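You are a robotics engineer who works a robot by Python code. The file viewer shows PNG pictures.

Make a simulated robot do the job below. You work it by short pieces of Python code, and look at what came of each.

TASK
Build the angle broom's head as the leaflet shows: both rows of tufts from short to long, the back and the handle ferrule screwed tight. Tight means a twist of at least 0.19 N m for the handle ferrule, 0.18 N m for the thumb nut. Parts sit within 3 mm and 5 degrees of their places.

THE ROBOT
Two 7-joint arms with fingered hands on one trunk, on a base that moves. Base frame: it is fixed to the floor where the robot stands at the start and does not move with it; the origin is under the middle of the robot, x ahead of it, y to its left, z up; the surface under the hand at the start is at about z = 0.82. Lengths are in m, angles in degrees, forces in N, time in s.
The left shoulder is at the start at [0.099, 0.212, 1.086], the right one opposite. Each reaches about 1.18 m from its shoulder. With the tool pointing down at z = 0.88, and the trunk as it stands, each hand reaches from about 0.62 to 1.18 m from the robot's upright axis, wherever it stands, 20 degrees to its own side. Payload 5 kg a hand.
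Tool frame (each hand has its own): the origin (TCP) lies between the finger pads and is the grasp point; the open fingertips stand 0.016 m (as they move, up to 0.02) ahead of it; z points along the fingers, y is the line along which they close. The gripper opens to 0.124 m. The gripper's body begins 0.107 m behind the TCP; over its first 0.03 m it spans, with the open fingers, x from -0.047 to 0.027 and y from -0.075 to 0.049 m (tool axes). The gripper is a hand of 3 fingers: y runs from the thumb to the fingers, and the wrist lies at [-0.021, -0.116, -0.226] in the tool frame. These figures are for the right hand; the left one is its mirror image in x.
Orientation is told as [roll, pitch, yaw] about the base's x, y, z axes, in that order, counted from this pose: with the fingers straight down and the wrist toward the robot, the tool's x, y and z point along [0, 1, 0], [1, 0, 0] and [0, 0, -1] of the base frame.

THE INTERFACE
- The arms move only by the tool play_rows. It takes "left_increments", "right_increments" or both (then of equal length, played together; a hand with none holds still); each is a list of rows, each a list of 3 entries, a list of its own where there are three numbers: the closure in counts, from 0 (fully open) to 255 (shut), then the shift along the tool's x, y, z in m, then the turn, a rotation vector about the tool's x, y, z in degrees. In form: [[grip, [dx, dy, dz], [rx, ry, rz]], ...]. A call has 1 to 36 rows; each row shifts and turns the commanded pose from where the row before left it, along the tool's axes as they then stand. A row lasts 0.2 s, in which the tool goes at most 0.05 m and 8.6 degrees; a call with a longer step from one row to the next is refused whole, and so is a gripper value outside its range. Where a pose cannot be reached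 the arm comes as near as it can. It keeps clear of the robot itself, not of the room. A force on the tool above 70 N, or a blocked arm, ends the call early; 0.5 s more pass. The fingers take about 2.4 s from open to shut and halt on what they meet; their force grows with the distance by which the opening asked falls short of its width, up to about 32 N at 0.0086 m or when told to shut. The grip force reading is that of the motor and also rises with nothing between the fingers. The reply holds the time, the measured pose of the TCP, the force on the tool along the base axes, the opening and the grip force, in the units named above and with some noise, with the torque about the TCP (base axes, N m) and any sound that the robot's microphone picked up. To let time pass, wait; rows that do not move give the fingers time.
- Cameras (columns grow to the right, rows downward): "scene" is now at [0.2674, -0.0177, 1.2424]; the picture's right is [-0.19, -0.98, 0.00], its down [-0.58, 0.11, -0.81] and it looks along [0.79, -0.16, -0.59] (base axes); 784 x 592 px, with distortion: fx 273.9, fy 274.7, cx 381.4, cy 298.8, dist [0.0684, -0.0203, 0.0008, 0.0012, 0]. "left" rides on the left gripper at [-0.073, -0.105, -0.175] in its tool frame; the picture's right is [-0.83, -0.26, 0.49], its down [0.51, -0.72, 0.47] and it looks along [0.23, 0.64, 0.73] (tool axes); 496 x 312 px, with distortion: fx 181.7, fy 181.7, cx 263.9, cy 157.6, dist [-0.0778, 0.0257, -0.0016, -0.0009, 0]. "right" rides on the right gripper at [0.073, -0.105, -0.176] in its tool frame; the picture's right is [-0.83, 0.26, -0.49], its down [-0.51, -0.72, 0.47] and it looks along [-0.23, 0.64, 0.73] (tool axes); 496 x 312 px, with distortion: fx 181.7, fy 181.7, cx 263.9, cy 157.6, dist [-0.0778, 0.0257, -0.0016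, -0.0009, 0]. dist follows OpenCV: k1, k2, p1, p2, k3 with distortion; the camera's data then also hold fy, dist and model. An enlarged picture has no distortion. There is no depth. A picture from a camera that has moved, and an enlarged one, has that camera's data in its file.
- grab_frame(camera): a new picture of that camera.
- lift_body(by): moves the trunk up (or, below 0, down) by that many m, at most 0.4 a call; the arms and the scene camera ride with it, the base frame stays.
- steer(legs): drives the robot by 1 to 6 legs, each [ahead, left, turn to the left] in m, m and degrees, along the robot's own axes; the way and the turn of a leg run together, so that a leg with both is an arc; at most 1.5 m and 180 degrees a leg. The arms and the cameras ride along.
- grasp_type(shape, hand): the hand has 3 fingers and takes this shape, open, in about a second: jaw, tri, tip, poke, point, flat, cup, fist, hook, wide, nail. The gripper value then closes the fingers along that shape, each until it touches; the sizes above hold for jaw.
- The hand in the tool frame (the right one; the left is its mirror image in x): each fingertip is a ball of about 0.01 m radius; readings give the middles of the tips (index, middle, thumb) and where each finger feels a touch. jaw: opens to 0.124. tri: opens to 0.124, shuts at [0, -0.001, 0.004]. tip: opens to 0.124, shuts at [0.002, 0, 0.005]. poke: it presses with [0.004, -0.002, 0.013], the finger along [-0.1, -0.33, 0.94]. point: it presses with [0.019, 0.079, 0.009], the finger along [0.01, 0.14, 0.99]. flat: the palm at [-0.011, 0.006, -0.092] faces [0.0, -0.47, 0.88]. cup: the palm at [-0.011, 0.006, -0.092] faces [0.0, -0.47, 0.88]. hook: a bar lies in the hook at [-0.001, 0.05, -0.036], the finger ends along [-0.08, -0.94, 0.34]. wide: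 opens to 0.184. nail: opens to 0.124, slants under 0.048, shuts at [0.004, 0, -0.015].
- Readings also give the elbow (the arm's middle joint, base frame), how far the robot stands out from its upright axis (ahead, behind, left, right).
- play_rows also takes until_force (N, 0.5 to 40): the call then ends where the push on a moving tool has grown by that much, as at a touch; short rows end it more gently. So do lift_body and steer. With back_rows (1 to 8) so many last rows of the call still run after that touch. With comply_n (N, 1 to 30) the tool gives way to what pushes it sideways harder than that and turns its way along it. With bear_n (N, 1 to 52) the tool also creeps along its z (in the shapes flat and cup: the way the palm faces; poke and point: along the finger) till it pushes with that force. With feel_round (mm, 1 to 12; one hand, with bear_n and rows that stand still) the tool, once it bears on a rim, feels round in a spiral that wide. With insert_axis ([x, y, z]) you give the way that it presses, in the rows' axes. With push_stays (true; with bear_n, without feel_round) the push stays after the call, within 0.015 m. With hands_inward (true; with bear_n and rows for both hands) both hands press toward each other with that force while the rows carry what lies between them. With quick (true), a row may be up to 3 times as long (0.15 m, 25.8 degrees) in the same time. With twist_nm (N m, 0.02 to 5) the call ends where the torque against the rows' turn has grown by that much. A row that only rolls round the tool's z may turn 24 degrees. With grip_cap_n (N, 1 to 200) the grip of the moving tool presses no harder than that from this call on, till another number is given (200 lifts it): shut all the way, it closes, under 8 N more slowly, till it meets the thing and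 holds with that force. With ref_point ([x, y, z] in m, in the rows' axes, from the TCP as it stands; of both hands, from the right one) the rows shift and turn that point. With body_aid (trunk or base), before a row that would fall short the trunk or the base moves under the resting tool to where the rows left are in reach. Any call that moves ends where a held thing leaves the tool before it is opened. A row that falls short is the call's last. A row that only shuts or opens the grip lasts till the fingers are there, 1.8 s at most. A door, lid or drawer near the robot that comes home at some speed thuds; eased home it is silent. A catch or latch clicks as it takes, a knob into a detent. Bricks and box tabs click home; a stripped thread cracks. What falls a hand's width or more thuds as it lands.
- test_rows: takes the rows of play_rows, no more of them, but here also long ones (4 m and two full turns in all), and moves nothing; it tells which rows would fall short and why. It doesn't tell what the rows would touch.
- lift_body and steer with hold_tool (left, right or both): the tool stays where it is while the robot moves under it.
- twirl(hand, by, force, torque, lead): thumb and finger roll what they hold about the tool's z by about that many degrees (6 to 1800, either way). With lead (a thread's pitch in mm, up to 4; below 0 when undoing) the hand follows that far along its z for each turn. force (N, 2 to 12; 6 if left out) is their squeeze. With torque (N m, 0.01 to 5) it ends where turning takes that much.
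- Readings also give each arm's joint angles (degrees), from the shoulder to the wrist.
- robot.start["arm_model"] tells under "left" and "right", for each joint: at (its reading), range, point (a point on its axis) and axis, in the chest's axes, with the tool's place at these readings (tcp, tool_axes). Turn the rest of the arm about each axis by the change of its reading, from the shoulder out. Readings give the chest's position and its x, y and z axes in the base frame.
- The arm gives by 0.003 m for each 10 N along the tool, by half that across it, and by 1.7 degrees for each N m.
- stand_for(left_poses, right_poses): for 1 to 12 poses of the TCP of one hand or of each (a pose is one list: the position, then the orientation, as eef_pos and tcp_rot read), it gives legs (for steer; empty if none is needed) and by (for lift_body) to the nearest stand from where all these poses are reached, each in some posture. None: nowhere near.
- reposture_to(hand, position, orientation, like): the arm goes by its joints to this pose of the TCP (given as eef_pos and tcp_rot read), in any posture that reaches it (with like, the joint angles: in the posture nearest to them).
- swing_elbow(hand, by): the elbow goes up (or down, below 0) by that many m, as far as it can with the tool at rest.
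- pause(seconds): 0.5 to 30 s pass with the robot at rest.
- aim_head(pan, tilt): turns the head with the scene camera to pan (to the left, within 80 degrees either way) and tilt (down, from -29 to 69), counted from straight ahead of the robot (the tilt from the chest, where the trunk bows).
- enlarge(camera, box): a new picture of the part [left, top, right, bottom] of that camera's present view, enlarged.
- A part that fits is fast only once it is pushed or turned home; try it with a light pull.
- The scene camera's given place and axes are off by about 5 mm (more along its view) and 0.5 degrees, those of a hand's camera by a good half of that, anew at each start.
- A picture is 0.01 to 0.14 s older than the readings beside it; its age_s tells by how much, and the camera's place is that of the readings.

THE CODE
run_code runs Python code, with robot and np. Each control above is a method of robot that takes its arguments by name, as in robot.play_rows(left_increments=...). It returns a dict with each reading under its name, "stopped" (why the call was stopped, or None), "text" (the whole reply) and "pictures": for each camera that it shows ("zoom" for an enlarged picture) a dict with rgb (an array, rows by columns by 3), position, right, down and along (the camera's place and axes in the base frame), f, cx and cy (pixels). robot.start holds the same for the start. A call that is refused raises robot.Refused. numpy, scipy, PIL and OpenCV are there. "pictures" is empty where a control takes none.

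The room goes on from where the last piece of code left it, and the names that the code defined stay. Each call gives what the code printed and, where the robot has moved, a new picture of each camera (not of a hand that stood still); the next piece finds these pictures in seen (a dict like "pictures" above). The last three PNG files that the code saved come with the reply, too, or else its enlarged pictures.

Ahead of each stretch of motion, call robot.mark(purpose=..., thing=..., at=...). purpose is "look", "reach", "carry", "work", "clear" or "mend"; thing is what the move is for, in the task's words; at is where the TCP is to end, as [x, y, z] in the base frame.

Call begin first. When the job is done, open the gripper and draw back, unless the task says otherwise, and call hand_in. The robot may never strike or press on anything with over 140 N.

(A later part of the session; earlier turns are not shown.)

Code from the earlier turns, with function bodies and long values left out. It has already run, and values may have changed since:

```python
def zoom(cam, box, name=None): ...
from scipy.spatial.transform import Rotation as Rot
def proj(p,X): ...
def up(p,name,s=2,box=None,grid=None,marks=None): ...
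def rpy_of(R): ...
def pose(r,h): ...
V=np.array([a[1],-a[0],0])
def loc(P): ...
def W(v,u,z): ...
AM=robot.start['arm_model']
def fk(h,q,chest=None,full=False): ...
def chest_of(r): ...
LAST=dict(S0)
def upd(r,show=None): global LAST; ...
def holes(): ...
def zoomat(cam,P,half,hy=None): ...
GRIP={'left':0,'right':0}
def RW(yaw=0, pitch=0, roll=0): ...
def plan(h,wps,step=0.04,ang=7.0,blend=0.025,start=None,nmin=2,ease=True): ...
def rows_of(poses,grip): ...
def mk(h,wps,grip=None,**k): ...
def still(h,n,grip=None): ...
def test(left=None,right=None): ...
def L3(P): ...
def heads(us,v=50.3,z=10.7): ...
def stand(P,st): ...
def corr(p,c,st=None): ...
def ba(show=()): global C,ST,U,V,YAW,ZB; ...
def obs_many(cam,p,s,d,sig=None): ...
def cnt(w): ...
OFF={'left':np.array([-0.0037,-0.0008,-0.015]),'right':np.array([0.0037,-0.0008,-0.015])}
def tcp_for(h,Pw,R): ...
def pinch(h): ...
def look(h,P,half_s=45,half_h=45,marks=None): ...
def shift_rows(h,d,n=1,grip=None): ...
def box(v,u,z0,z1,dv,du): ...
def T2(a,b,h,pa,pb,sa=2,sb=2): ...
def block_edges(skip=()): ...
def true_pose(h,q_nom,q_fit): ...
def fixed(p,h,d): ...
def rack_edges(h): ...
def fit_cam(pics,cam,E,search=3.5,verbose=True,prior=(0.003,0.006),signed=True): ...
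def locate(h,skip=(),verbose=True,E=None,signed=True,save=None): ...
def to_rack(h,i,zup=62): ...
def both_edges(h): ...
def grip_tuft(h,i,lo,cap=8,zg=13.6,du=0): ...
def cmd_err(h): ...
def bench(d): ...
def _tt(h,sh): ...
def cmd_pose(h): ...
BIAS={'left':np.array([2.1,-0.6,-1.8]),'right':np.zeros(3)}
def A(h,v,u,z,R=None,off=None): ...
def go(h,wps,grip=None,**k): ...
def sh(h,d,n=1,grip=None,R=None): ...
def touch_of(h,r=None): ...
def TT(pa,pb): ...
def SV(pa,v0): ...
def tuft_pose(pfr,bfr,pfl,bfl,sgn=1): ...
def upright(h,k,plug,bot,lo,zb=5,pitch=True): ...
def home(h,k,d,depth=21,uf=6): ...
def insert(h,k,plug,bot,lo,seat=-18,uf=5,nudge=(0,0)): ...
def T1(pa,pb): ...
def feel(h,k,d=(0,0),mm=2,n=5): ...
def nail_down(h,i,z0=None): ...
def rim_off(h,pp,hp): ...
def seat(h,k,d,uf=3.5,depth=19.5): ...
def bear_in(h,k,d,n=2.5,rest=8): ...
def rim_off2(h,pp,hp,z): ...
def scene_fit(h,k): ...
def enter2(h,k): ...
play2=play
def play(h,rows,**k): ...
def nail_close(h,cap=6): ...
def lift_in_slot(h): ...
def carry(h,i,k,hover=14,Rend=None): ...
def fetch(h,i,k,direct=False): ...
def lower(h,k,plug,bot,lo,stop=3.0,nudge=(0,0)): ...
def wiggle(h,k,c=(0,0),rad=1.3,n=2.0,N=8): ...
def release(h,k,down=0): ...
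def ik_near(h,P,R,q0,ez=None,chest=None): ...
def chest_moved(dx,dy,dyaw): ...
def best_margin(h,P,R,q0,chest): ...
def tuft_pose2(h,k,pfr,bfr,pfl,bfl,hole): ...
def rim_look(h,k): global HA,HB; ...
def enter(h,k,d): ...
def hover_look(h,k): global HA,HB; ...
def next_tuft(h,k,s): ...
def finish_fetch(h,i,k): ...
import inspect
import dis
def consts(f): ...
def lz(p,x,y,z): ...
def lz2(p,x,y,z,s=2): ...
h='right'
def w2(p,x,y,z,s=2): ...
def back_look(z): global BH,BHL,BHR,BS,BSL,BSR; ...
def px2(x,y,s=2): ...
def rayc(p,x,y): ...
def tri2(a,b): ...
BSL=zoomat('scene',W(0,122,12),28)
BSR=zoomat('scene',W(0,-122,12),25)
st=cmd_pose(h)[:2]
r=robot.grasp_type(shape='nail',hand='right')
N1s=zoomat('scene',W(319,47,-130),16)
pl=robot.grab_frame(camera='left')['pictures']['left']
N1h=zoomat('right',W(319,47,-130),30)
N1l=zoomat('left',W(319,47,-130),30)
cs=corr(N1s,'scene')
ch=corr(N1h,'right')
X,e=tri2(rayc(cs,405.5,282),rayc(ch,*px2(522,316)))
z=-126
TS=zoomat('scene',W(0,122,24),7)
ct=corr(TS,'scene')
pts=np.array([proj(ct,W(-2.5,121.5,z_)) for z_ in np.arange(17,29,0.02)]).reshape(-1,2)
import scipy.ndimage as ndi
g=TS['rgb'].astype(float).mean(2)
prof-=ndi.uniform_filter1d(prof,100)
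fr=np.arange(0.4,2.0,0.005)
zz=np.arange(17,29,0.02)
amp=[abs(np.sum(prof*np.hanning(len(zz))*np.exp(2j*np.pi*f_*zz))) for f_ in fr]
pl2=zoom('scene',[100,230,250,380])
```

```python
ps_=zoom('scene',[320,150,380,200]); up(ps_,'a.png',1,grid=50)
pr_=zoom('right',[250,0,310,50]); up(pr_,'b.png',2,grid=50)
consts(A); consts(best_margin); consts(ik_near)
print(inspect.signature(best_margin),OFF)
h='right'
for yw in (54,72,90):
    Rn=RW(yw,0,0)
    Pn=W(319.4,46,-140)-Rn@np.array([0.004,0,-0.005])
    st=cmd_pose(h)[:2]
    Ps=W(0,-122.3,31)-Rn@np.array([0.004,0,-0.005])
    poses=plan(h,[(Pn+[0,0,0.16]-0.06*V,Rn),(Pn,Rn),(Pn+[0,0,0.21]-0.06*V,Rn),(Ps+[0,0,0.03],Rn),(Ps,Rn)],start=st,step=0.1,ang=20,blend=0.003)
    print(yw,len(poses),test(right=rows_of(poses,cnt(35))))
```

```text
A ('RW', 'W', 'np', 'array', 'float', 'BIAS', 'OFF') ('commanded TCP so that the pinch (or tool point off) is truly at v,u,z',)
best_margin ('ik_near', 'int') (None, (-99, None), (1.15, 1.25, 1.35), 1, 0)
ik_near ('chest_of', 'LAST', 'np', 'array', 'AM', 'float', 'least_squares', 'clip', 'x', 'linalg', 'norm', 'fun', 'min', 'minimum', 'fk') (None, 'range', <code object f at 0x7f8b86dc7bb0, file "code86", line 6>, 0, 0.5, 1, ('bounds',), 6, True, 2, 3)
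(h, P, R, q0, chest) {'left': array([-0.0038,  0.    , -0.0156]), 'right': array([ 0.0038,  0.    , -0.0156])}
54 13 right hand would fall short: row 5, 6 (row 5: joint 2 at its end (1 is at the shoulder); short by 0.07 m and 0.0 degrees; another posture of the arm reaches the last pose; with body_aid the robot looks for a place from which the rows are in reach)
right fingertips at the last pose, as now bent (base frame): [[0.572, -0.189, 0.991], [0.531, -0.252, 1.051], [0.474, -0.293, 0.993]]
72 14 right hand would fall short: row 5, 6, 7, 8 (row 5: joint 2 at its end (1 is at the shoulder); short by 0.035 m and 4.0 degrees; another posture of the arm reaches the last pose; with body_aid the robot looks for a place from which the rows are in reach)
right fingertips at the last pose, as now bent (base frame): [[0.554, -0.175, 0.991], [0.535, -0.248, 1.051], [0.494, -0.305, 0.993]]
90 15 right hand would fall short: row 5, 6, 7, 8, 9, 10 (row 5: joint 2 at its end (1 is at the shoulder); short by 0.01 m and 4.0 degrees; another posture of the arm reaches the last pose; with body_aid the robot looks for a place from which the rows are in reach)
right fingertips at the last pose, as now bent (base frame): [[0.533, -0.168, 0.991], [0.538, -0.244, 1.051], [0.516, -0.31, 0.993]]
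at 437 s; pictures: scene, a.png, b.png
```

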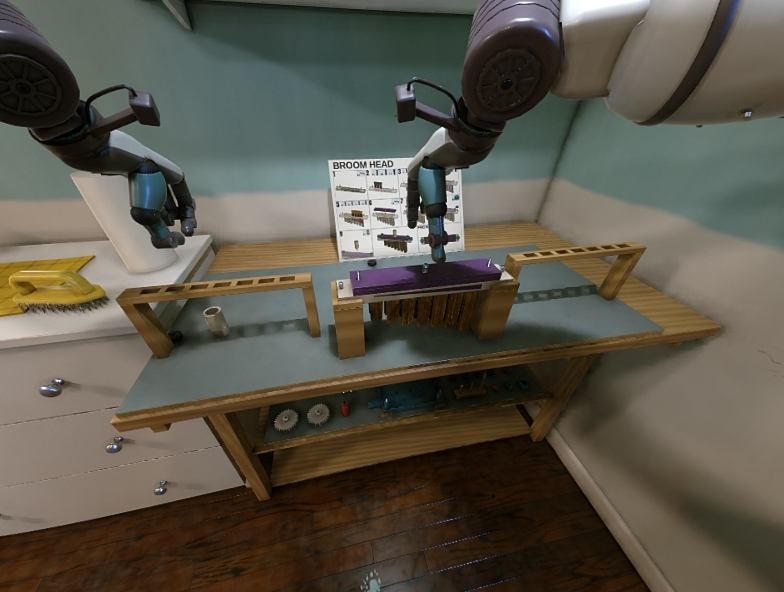

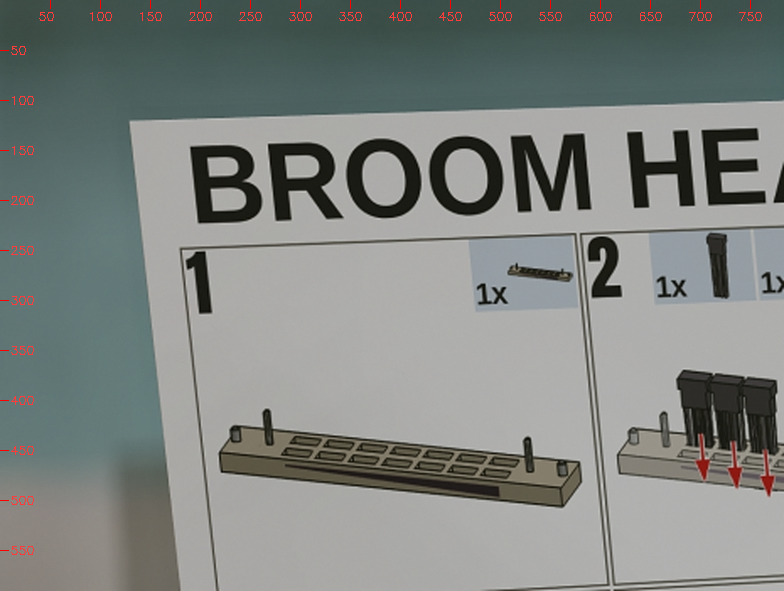

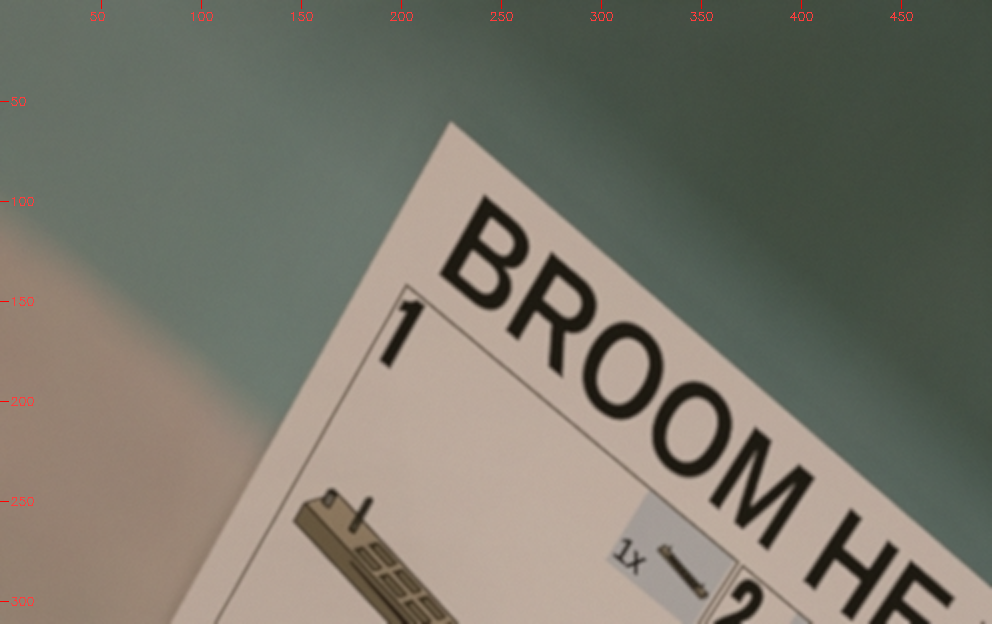

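```python
X,e=tri2(rayc(corr(ps_,'scene'),130,121),rayc(corr(pr_,'right'),*px2(451,122))); print('leaflet top-left',loc(X),e)
print(AM['right'].keys() if hasattr(AM['right'],'keys') else type(AM['right']))
print(robot.start['arm_model']['right'])
dis.dis(ik_near.__code__.co_consts[2]) if False else None
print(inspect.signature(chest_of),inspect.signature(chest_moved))
qr=LAST['right_joint angles']; ql=LAST['left_joint angles']; print(qr,ql)
Rn=RW(90,0,0); Pn=W(319.4,46,-140)-Rn@np.array([0.004,0,-0.005])
print(ik_near('right',Pn,Rn,qr))
print(fk('right',qr))
```

```text
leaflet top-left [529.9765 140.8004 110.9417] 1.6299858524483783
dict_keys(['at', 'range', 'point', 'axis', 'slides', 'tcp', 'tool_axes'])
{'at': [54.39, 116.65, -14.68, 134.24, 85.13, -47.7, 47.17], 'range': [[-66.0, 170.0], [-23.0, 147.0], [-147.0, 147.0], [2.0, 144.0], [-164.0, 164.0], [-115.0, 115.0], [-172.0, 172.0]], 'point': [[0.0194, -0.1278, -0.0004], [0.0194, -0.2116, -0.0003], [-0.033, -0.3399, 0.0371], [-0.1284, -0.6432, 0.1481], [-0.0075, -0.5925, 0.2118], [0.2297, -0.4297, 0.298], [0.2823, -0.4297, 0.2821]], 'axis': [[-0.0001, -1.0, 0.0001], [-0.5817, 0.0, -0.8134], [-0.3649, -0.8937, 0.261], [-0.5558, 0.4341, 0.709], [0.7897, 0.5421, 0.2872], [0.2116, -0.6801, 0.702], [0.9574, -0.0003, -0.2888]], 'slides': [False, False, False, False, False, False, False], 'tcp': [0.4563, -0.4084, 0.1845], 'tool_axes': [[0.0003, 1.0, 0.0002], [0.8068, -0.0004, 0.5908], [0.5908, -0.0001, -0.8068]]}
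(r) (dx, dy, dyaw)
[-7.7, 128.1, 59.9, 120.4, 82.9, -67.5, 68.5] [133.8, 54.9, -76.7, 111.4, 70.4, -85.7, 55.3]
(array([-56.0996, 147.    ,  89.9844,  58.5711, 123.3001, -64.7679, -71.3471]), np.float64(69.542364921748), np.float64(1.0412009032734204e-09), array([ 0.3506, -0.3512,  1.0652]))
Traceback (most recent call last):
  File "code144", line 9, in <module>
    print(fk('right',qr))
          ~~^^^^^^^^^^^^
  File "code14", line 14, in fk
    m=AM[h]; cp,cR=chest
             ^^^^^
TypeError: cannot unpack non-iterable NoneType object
at 437 s; pictures: none, as the robot has not moved
```

```python
from scipy.optimize import least_squares
CH=chest_of(LAST)
dis_=fk('right',qr,CH,True); print(len(dis_),dis_)
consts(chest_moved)
def ikm(h,P,R,q0,chest=None,w=0.02):
    chest=chest or CH
    rg=np.array(AM[h]['range'],float); mid=rg.mean(1); half=(rg[:,1]-rg[:,0])/2
    def f(q):
        o=fk(h,q,chest); p,r=o[0],o[1]
        return np.r_[(p-P)*1000,Rot.from_matrix(r@R.T).as_rotvec(degrees=True)*3,w*30*((q-mid)/half)**5]
    s_=least_squares(f,np.clip(q0,rg[:,0]+.5,rg[:,1]-.5),bounds=(rg[:,0],rg[:,1]),max_nfev=80)
    q=s_.x; m=np.minimum(q-rg[:,0],rg[:,1]-q)
    return np.round(q),round(float(np.linalg.norm(s_.fun[:3])),1),round(float(m.min()),0),int(m.argmin())+1
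def nutpose(h,v,u,zs,yaw,pitch=0,roll=0):
    R=RW(yaw,pitch,roll); return W(v,u,zs)-R@np.array([OFF[h][0],0,-0.005]),R
qg=[133.8,54.9,-76.7,111.4,70.4,-85.7,55.3]
for name,hh,q0,args in [('nut1 R alt',"right",qr,(319,46,-140,54)),('nut1 R good',"right",qg,(319,46,-140,54)),('nut1 L',"left",ql,(319,46,-140,-54)),('nut1 L',"left",ql,(319,46,-140,-18)),('nut1 L',"left",ql,(319,46,-140,-90)),
   ('studR L',"left",ql,(0,-122,25,-54)),('studR L',"left",ql,(0,-122,25,-18)),('studR L',"left",ql,(0,-122,25,-90)),('studL L',"left",ql,(0,122,25,0)),('studL L',"left",ql,(0,122,25,-54)),('studL L',"left",ql,(0,122,25,-90)),
   ('nut2 L',"left",ql,(84,493,-140,-90)),('nut2 L',"left",ql,(84,493,-140,90)),('studR R',"right",qr,(0,-122,25,0)),('studR R',"right",qr,(0,-122,25,54))]:
    print(name,args,ikm(hh,*nutpose(hh,*args),q0))
```

```text
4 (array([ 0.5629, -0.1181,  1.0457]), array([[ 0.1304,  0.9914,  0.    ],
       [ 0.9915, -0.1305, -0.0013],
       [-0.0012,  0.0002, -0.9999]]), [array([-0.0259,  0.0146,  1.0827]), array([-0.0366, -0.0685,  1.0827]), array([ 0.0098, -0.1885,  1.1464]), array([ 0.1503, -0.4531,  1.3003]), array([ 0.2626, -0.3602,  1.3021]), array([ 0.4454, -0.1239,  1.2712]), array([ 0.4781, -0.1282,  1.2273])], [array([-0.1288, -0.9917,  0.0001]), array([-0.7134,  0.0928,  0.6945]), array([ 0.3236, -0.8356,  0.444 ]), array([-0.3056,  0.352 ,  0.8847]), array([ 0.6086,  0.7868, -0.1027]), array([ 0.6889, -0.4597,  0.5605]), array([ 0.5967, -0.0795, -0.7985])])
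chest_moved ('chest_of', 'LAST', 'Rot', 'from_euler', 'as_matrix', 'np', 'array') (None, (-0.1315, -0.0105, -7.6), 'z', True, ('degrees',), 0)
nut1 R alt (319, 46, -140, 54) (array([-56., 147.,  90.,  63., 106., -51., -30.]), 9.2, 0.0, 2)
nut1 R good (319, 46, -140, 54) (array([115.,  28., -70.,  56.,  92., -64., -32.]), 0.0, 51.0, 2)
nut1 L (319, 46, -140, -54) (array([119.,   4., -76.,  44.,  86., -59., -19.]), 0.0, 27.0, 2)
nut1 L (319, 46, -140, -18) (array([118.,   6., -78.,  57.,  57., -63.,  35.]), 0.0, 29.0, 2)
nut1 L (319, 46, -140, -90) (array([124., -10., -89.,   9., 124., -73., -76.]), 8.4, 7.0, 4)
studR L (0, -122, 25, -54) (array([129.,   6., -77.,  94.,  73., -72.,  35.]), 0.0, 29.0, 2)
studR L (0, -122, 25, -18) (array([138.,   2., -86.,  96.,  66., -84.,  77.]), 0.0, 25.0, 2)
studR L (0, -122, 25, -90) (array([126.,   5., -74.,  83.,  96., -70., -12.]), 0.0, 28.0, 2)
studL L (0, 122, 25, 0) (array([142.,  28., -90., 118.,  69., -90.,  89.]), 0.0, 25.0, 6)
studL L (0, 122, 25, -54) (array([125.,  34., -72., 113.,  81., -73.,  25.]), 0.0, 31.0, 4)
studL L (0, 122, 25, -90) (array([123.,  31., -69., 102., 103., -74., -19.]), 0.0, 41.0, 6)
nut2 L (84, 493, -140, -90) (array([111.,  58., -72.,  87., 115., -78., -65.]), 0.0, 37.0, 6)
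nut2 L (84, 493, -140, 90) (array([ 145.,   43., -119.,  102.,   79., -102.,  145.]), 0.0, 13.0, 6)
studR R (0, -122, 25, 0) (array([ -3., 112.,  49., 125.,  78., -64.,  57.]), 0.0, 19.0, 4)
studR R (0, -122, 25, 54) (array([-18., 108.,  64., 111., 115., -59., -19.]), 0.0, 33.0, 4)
at 437 s; pictures: none, as the robot has not moved
```

```python
CS=zoom('scene',[60,220,240,370]); up(CS,'a.png',1,grid=50)
CR=zoom('right',[0,0,170,107]); up(CR,'b.png',2,grid=50)
CL=zoom('left',[150,195,320,302]); up(CL,'c.png',2,grid=50)
```

```text
at 437 s; pictures: a.png, b.png, c.png
```

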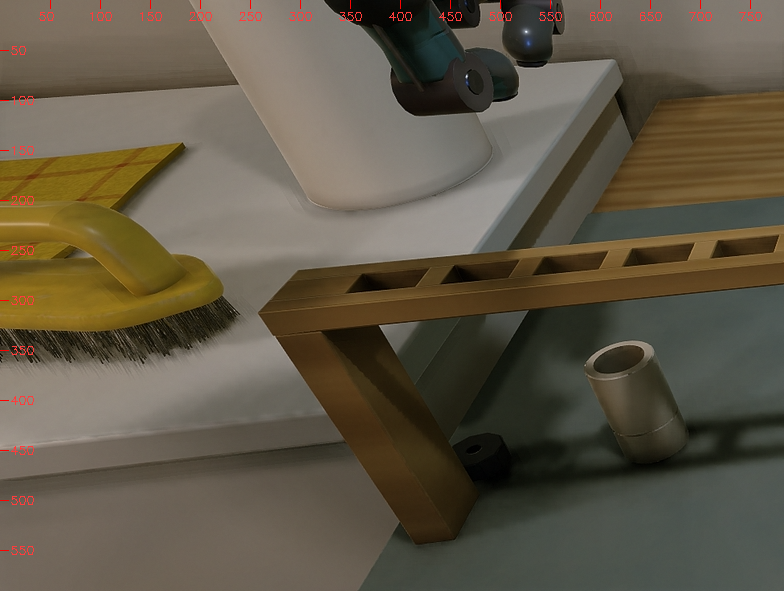

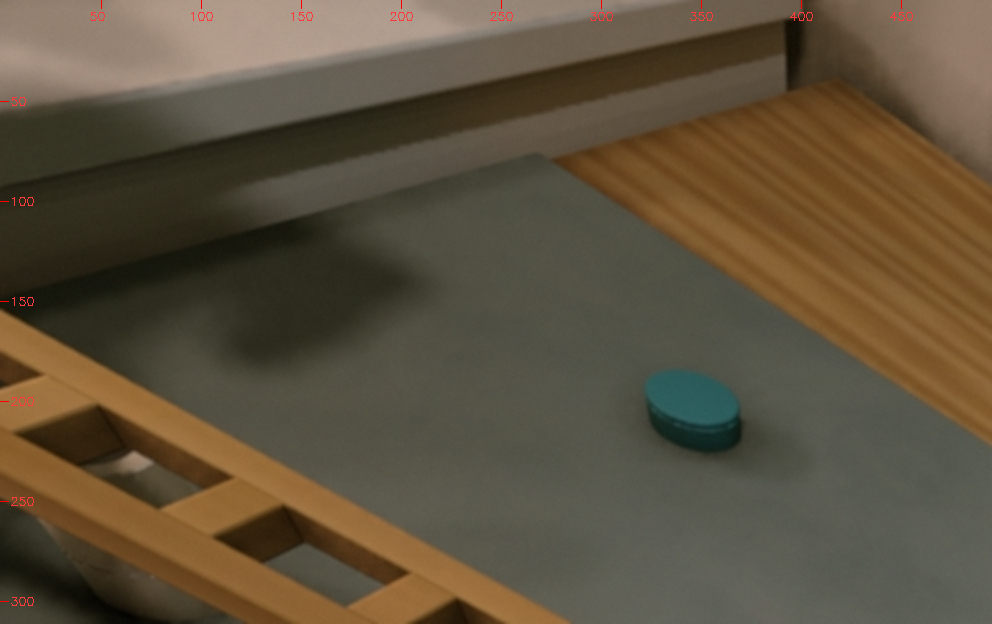

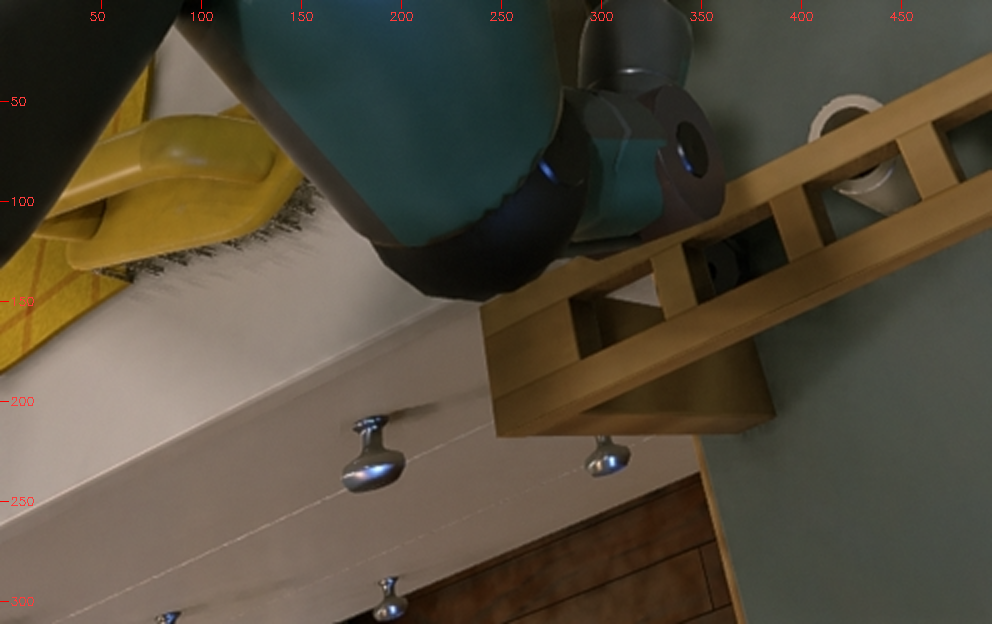

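```python
cs=corr(CS,'scene'); cr=corr(CR,'right'); cl=corr(CL,'left')
for z in (-110,-100,-90,-80,-70,-60):
    print(z,'side: scene',lz(cs,615,60,z),lz(cs,476,251,z),'right',lz2(cr,0,111,z),lz2(cr,700,0,z))
    print('    front: scene',lz(cs,0,449,z),lz(cs,325,414,z),'left',lz2(cl,0,525,z),lz2(cl,450,305,z))
print('nut2',[lz(cs,473,450,z) for z in (-126,)])
X,e=tri2(rayc(cs,620,358),rayc(cl,*px2(852,144))); print('ferrule top',loc(X),e)
print('ferrule base',lz(cs,660,447,-140),lz(cs,631,450,-140),lz(cs,689,440,-140), 'top rim',[lz(cs,x,y,loc(X)[2]) for x,y in ((585,367),(655,350),(594,363),(645,353))])
print('mat edge',lz(cs,359,590,-140),lz(cs,592,212,-140))
print('leg',lz(cs,416,544,-140),lz(cs,454,540,-140),lz(cs,479,497,-140),lz(cs,259,313,0),lz(cs,298,270,0))
X,e=tri2(rayc(cs,240,314),rayc(cl,*px2(318,198))); print('brush end',loc(X),e)
print('bumper1',lz2(cr,692,398,-124))
```

```text
-110 side: scene [ 562.3  548.7 -110. ] [ 261.9  548.5 -110. ] right [ 195.3  546.5 -110. ] [ 487.3  540.  -110. ]
    front: scene [ 109.4  709.2 -110. ] [ 108.4  564.8 -110. ] left [ 113.6  884.2 -110. ] [ 111.2  603.  -110. ]
-100 side: scene [ 536.8  538.5 -100. ] [ 244.4  538.4 -100. ] right [ 187.8  533.6 -100. ] [ 471.8  527.3 -100. ]
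    front: scene [  95.8  694.8 -100. ] [  94.8  554.2 -100. ] left [ 109.7  868.3 -100. ] [ 107.5  595.2 -100. ]
-90 side: scene [511.4 528.3 -90. ] [226.8 528.2 -90. ] right [180.3 520.6 -90. ] [456.3 514.5 -90. ]
    front: scene [ 82.2 680.4 -90. ] [ 81.3 543.5 -90. ] left [105.9 852.5 -90. ] [103.7 587.3 -90. ]
-80 side: scene [485.9 518.2 -80. ] [209.2 518.  -80. ] right [172.8 507.7 -80. ] [440.7 501.7 -80. ]
    front: scene [ 68.7 666.  -80. ] [ 67.8 532.9 -80. ] left [102.  836.6 -80. ] [ 99.9 579.4 -80. ]
-70 side: scene [460.5 508.  -70. ] [191.7 507.8 -70. ] right [165.4 494.7 -70. ] [425.2 488.9 -70. ]
    front: scene [ 55.1 651.6 -70. ] [ 54.2 522.3 -70. ] left [ 98.2 820.8 -70. ] [ 96.1 571.6 -70. ]
-60 side: scene [435.  497.8 -60. ] [174.1 497.6 -60. ] right [157.9 481.8 -60. ] [409.7 476.2 -60. ]
    front: scene [ 41.5 637.2 -60. ] [ 40.7 511.7 -60. ] left [ 94.3 804.9 -60. ] [ 92.3 563.7 -60. ]
nut2 [array([  84.6,  493. , -126. ])]
ferrule top [ 88.3188 409.102  -80.7508] 1.052019653993492
ferrule base [  85.7  407.3 -140. ] [  86.1  421.9 -140. ] [  88.7  393.3 -140. ] top rim [array([ 83.9, 423.7, -80.8]), array([ 92.2, 392.9, -80.8]), array([ 86.5, 420.3, -80.8]), array([ 90.5, 397.3, -80.8])]
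mat edge [   8.7  519.8 -140. ] [ 355.1  517.9 -140. ]
leg [  34.8  506.  -140. ] [  34.1  488.9 -140. ] [  63.5  488.2 -140. ] [ 34.1 505.7   0. ] [ 66.4 506.3   0. ]
brush end [163.9034 625.0523 -74.5052] 19.585995483976312
bumper1 [ 259.6  371.7 -124. ]
at 437 s; pictures: none, as the robot has not moved
```

```python
def AT(h,v,u,z,R,off):
    return W(v,u,z)-R@np.array(off)-(BIAS[h] if np.abs(BIAS[h]).max()<0.1 else (W(*BIAS[h])-W(0,0,0)))
print(BIAS, loc(A('left',319.4,46,-140,RW(-54,0,0),(-0.0038,0,-0.005))), loc(AT('left',319.4,46,-140,RW(-54,0,0),(-0.0038,0,-0.005))))
NT={'left':(-0.0038,0,-0.005),'right':(0.0038,0,-0.005)}
Rn=RW(-54,0,0)
stl=cmd_pose('left')[:2]; strr=cmd_pose('right')[:2]
print(loc(stl[0]),loc(strr[0]),rpy_of(strr[1]))
pl_=plan('left',[(W(285,120,-20),Rn),(A('left',317,47,-112,Rn,NT['left']),Rn)],start=stl,step=0.035,blend=0.04)
Rp=RW(0,-15,0)
print(Rp[:,2]@V)
pr_=plan('right',[(W(-45,-205,78),RW(0,-8,0)),(W(-90,-225,-20),Rp)],start=strr,step=0.028,blend=0.04)
print(len(pl_),len(pr_))
rl=rows_of(pl_,cnt(35)); rr=rows_of(pr_,0)
n_=max(len(rl),len(rr)); rl+=still('left',n_-len(rl),cnt(35)); rr+=still('right',n_-len(rr),0)
print(test(left=rl,right=rr))
PT_=(0.019,0.079,0.009)
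for nm,(P_,R_) in dict(push0=(W(15,-187,-130)-Rp@np.array(PT_),Rp),push1=(W(75,-187,-130)-Rp@np.array(PT_),Rp),grab=nutpose('right',100,-185,-140,90),grabhi=nutpose('right',100,-185,40,90),peg=nutpose('right',0,-153,5,90),peg0=nutpose('right',0,-153,5,0)).items():
    print(nm,ikm('right',P_,R_,qr))
```

```text
{'left': array([ 2. , -0.5, -1.7]), 'right': array([-0.5,  1. ,  0. ])} [ 320.4743   48.7336 -143.3   ] [ 320.4743   48.7336 -143.3   ]
[ 89.8224 403.7527  66.7076] [25.1167  0.1529 75.6621] [ 0.0154 -0.0061 -7.4216]
0.25881904510252074
17 14
every row is in reach
left fingertips at the last pose, as now bent (base frame): [[0.864, -0.128, 0.869], [0.868, -0.098, 0.912], [0.846, -0.09, 0.871]]
right fingertips at the last pose, as now bent (base frame): [[0.487, -0.335, 0.964], [0.399, -0.338, 1.002], [0.349, -0.318, 0.928]]
push0 (array([  2.,  81.,  27., 138.,  39., -55.,  56.]), 0.0, 6.0, 4)
push1 (array([ -2.,  96.,  25., 130.,  37., -47.,  69.]), 0.0, 14.0, 4)
grab (array([-35., 124.,  57.,  80., 142., -67., -84.]), 0.0, 22.0, 5)
grabhi (array([-35., 123.,  79.,  77., 134., -84., -70.]), 0.0, 24.0, 2)
peg (array([-25., 113.,  67.,  98., 134., -74., -65.]), 0.0, 30.0, 5)
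peg0 (array([ -1., 109.,  46., 124.,  77., -63.,  54.]), 0.0, 20.0, 4)
at 437 s; pictures: scene
```

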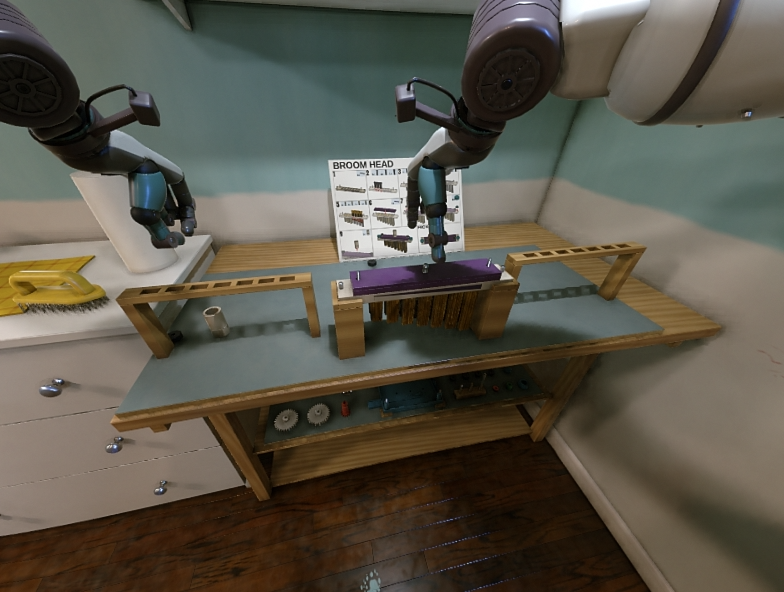

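```python
robot.mark(purpose='reach',thing='thumb nut 1',at=L3(A('left',319.4,46,-140,Rn,NT['left'])))
play2(left=rl,right=rr)
N1l=zoomat('left',W(319,47,-125),45); up(N1l,'a.png',2,grid=50)
N1s=zoomat('scene',W(319,47,-115),28); up(N1s,'b.png',1,grid=50)
print(LAST['left_fingertips'],LAST['left_joint angles'],LAST['right_joint angles'])
```

```text
left loc [ 319.2   51.1 -114.9] rpy [  0.1   0.  -53.7] F [-0.4, -0.4, -0.2] M [0.04, 0.02, -0.02] w 0.0346 gf 0.1 t 441.1
right loc [ -90.8 -223.7  -20.9] rpy [  0.  -14.8   0.1] F [1.0, 0.4, 0.1] M [-0.05, 0.02, -0.02] w 0.1219 gf 0.0 t 441.1
[[-0.0038, 0.0277, -0.0144], [0.0126, -0.0045, -0.0566], [-0.003, -0.0285, -0.0161]] [120.4, 5.2, -75.0, 45.5, 85.9, -60.4, -17.3] [-3.9, 78.6, 54.2, 139.5, 59.8, -66.1, 44.4]
at 441 s; pictures: scene, right, left, a.png, b.png
```

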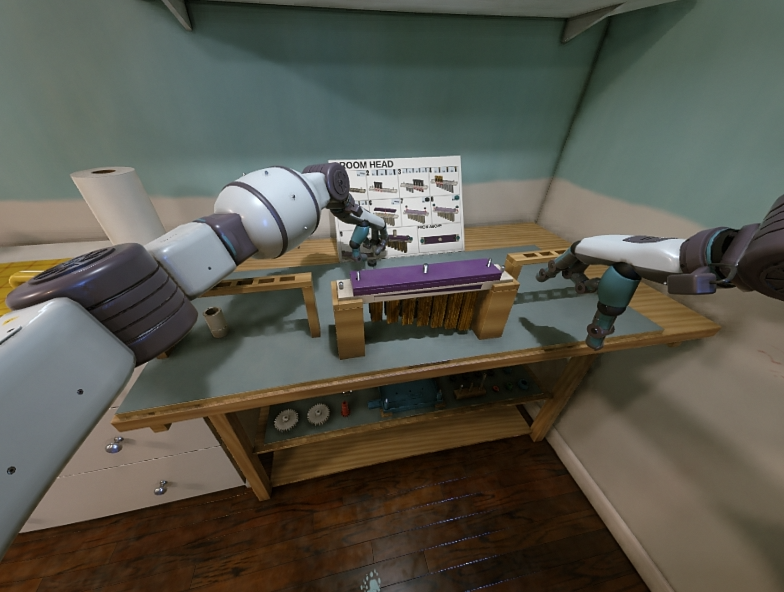

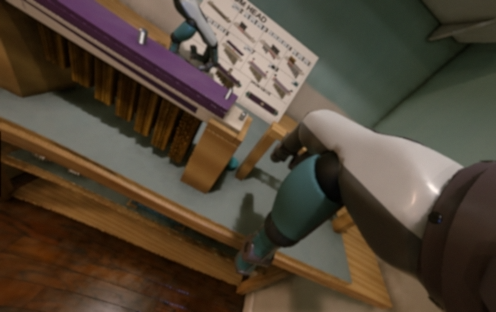

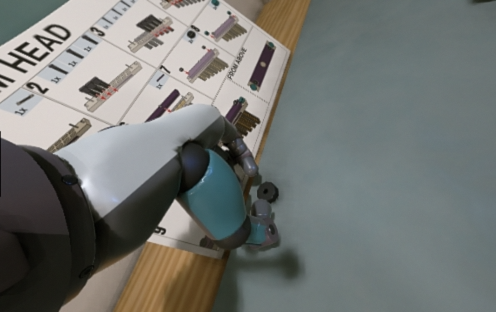

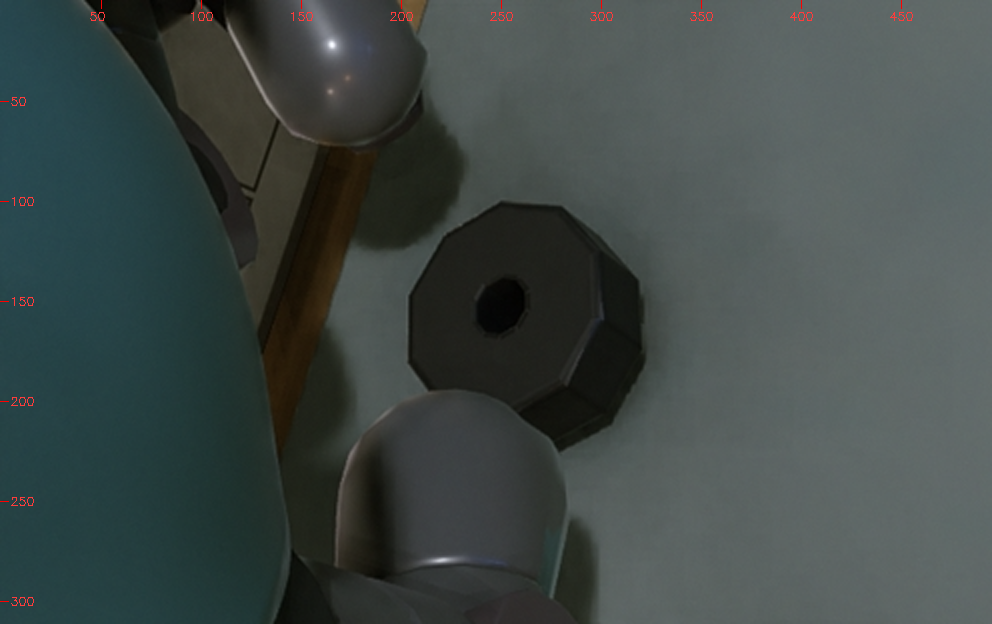

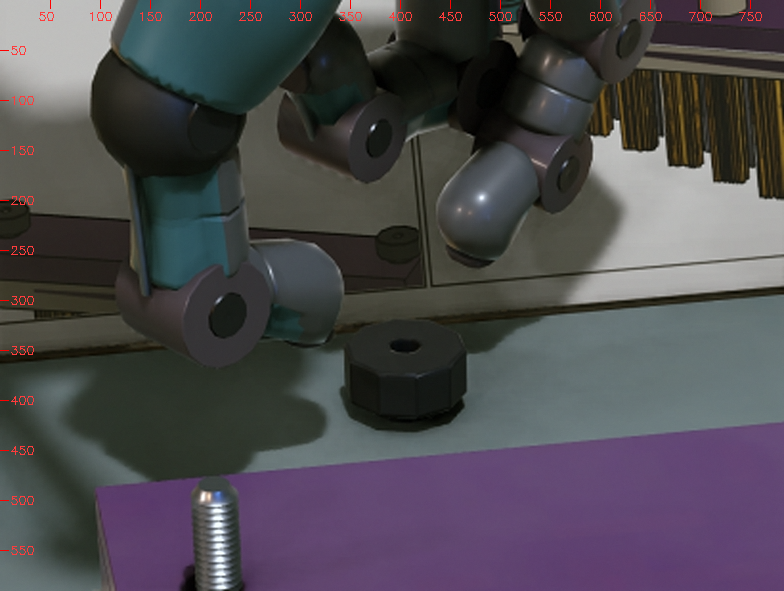

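```python
h='left'
cl=corr(N1l,'left'); cs=corr(N1s,'scene')
X,e=tri2(rayc(cs,405,346),rayc(cl,*px2(501,306))); print(loc(X),e)
print([lz2(cl,501,306,z) for z in (-126,-124.3)], lz(cs,405,346,-126))
Pm,Rm=pose(LAST,h)
print('pinch reading',loc(Pm+Rm@np.array(NT[h])), 'cmd',loc(cmd_pose(h)[0]),'meas',loc(Pm))
ft=np.array(LAST['left_fingertips'])
for t in ft[[0,2]]:
    print('tip in scene',proj(cs,Pm+Rm@t),'hand',np.array(proj(cl,Pm+Rm@t))*2)
print([lz2(cl,x,y,-126) for x,y in ((500,203),(561,208),(598,252),(601,318),(565,383),(409,297),(409,361))])
```

```text
[ 320.3555   46.1735 -126.3181] 0.5906827221452243
[array([ 320.2,   46. , -126. ]), array([ 319. ,   46.4, -124.3])] [ 319.6   46.6 -126. ]
pinch reading [ 316.133    48.8075 -109.8853] cmd [ 318.1153   49.7254 -115.6061] meas [ 319.2034   51.0613 -114.8787]
tip in scene [[484.5198 205.9511]] hand [[348.4055  57.907 ]]
tip in scene [[297.139  285.6509]] hand [[460.4692 496.7103]]
[array([ 324.4,   33.4, -126. ]), array([ 315.7,   33.2, -126. ]), array([ 309.2,   38.1, -126. ]), array([ 306.5,   45.7, -126. ]), array([ 308.9,   53.7, -126. ]), array([ 333.5,   46.4, -126. ]), array([ 330.7,   54.1, -126. ])]
at 441 s; pictures: scene
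```

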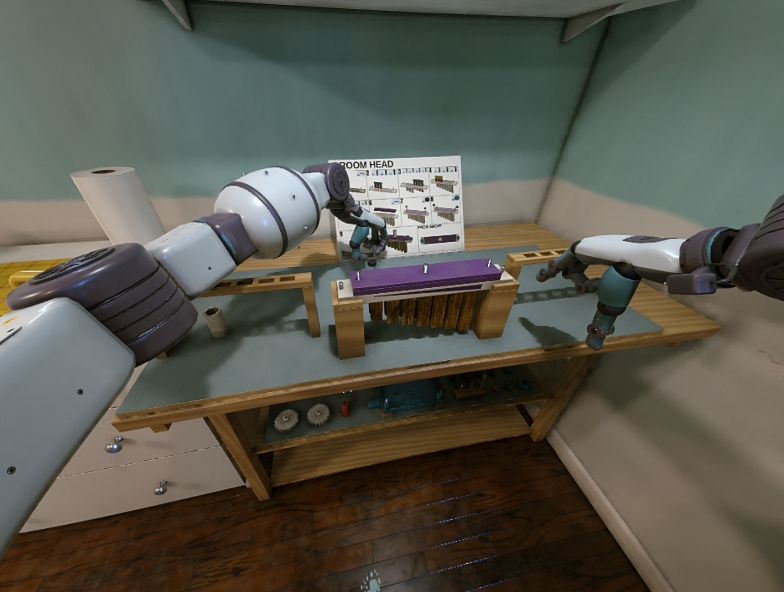

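```python
def pin(h):
    Pm,Rm=pose(LAST,h); return loc(Pm+Rm@np.array(NT[h]))
play(h,sh(h,(4.4,-2.0,-11),1)+sh(h,(0,0,-13),2))
e=np.array([320,46.1])-pin(h)[:2]; print(pin(h),e)
e=np.clip(e*0.8,-2,2)
play(h,sh(h,(e[0],e[1],-2),1)+sh(h,(0,0,-10),5),until_force=2)
print(pin(h))
N1l=zoomat('left',W(319,47,-128),45); up(N1l,'a.png',2,grid=50)
N1s=zoomat('scene',W(319,47,-120),28); up(N1s,'b.png',1,grid=50)
```

```text
left loc [ 319.6   44.7 -137.8] rpy [  0.2  -0.1 -53.7] F [-0.5, 0.8, -0.5] M [-0.01, -0.02, -0.02] w 0.0346 gf 0.1 t 442.2
[ 316.5575   42.4118 -132.792 ] [3.4425 3.6882]
left loc [ 321.6   44.7 -142.4] rpy [  0.2  -0.1 -53.7] F [0.9, 0.4, 1.1] M [-0.02, 0.0, 0.05] w 0.0349 gf 0.1 t 443.6
STOPPED: stopped in row 4 (left hand): the force on the tool changed by as much as was asked; the commanded pose now lies on the row's line, as far along as the tool got
  > left_touch: [[-0.0085, 0.0223, -0.004], -, -]
[ 318.5665   42.4739 -137.392 ]
at 444 s; pictures: scene, left, a.png, b.png
```

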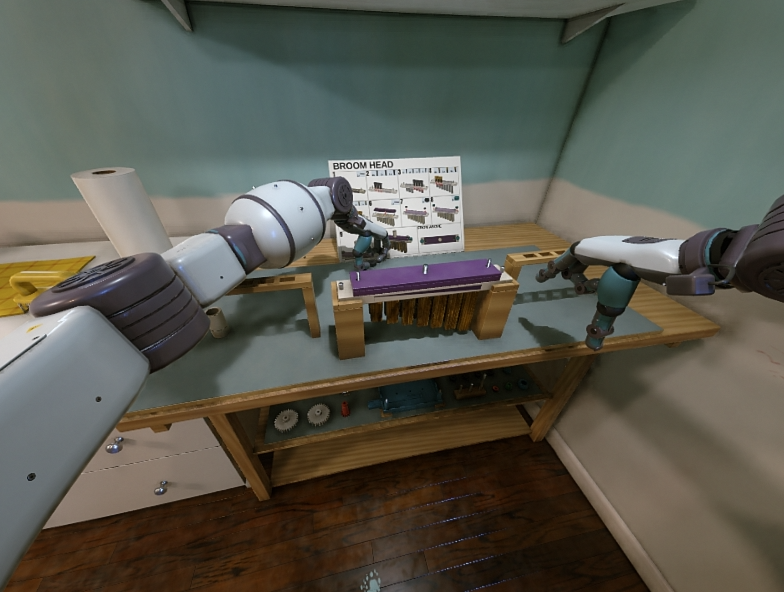

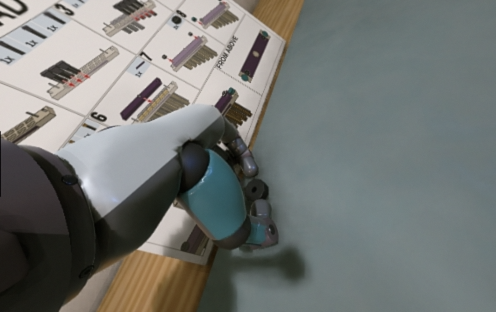

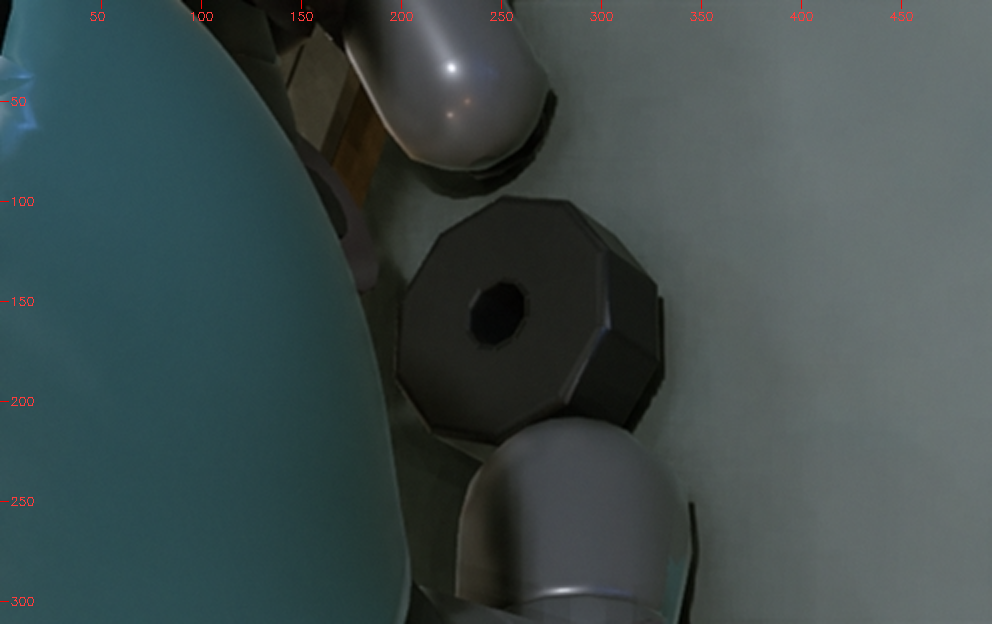

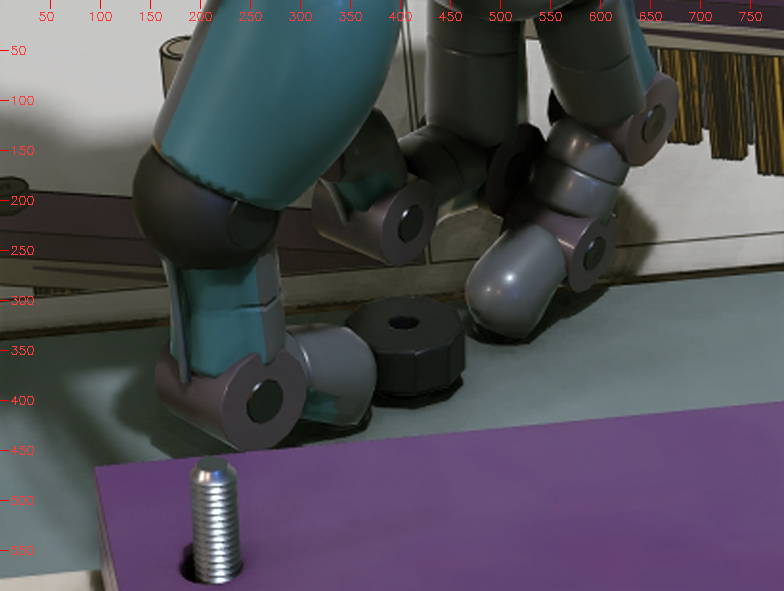

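```python
cl=corr(N1l,'left'); nut=lz2(cl,498,314,-125.3); print(nut, loc(cmd_pose(h)[0]))
e=nut[:2]-pin(h)[:2]; print(e)
play(h,sh(h,(e[0],e[1],0.8),2)+still(h,1))
print(pin(h),nut[:2]-pin(h)[:2])
```

```text
[ 317.7   47.9 -125.3] [ 321.7365   44.5536 -143.5231]
[-0.8665  5.4261]
left loc [ 325.1   48.6 -141.8] rpy [  0.2  -0.1 -53.7] F [0.9, -0.3, 0.0] M [0.0, -0.02, 0.0] w 0.0349 gf 0.0 t 444.2
[ 321.9907   46.3526 -136.792 ] [-4.2907  1.5474]
at 444 s; pictures: scene, left
```

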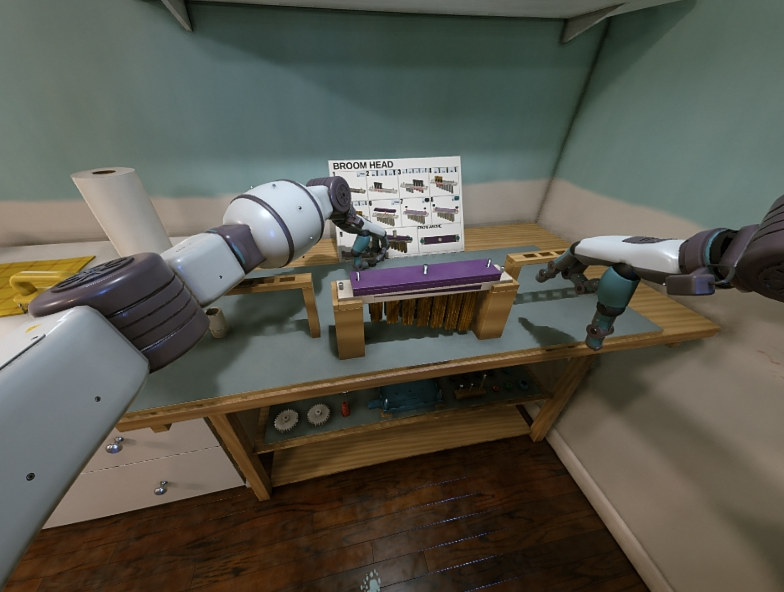

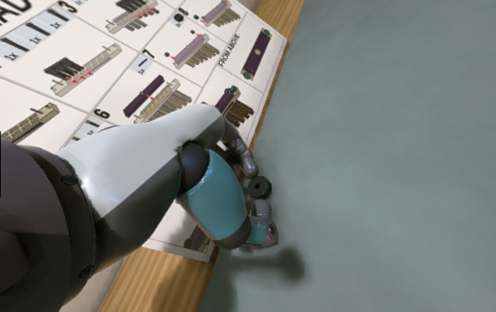

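```python
def toolpt(h,p,x,y,zt,s=2):
    Pm,Rm=pose(LAST,h); o,d=rayc(p,*px2(x,y,s)); o=Rm.T@(o-Pm); d=Rm.T@d
    return (o+d*(zt-o[2])/d[2])*1000
def toolzoom(h,pt,half=22,name='a.png'):
    Pm,Rm=pose(LAST,h); p=zoomat(h,Pm+Rm@np.array(pt),half); c=corr(p,h)
    up(p,name,2,grid=50); return c
c=toolzoom(h,(-0.0038,0,-0.017),40)
Pm,Rm=pose(LAST,h)
print(np.array(proj(c,Pm+Rm@np.array([-0.0038,0,-0.0174])))*2+0.5)
```

```text
[[495.7472 311.617 ]]
at 444 s; pictures: a.png
```

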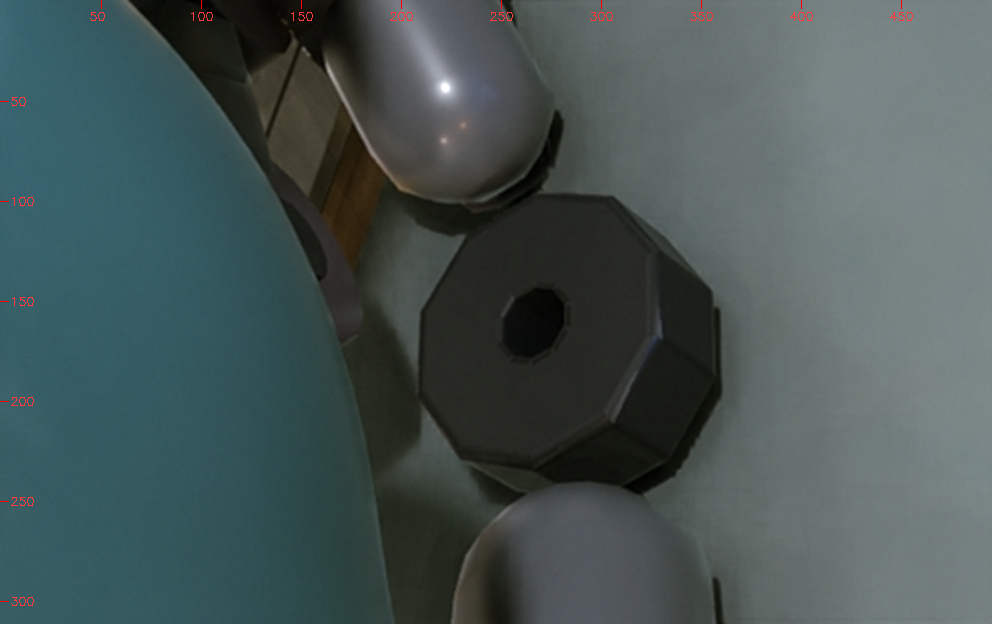

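```python
t=toolpt(h,c,535,323,-0.0178); print(t)
dx=(t[0]+3.5)/1000*0.85; dy=t[1]/1000*0.85
play(h,[[GRIP[h],[dx/2,dy/2,0],[0,0,0]]]*2+still(h,1))
c=toolzoom(h,(-0.0038,0,-0.017),40)
```

```text
[ -7.408   -3.5505 -17.8   ]
left loc [ 321.8   50.1 -141.5] rpy [  0.2  -0.1 -53.8] F [-0.5, 0.3, -0.8] M [0.02, 0.01, 0.03] w 0.0349 gf 0.1 t 445.0
at 445 s; pictures: scene, left, a.png
```

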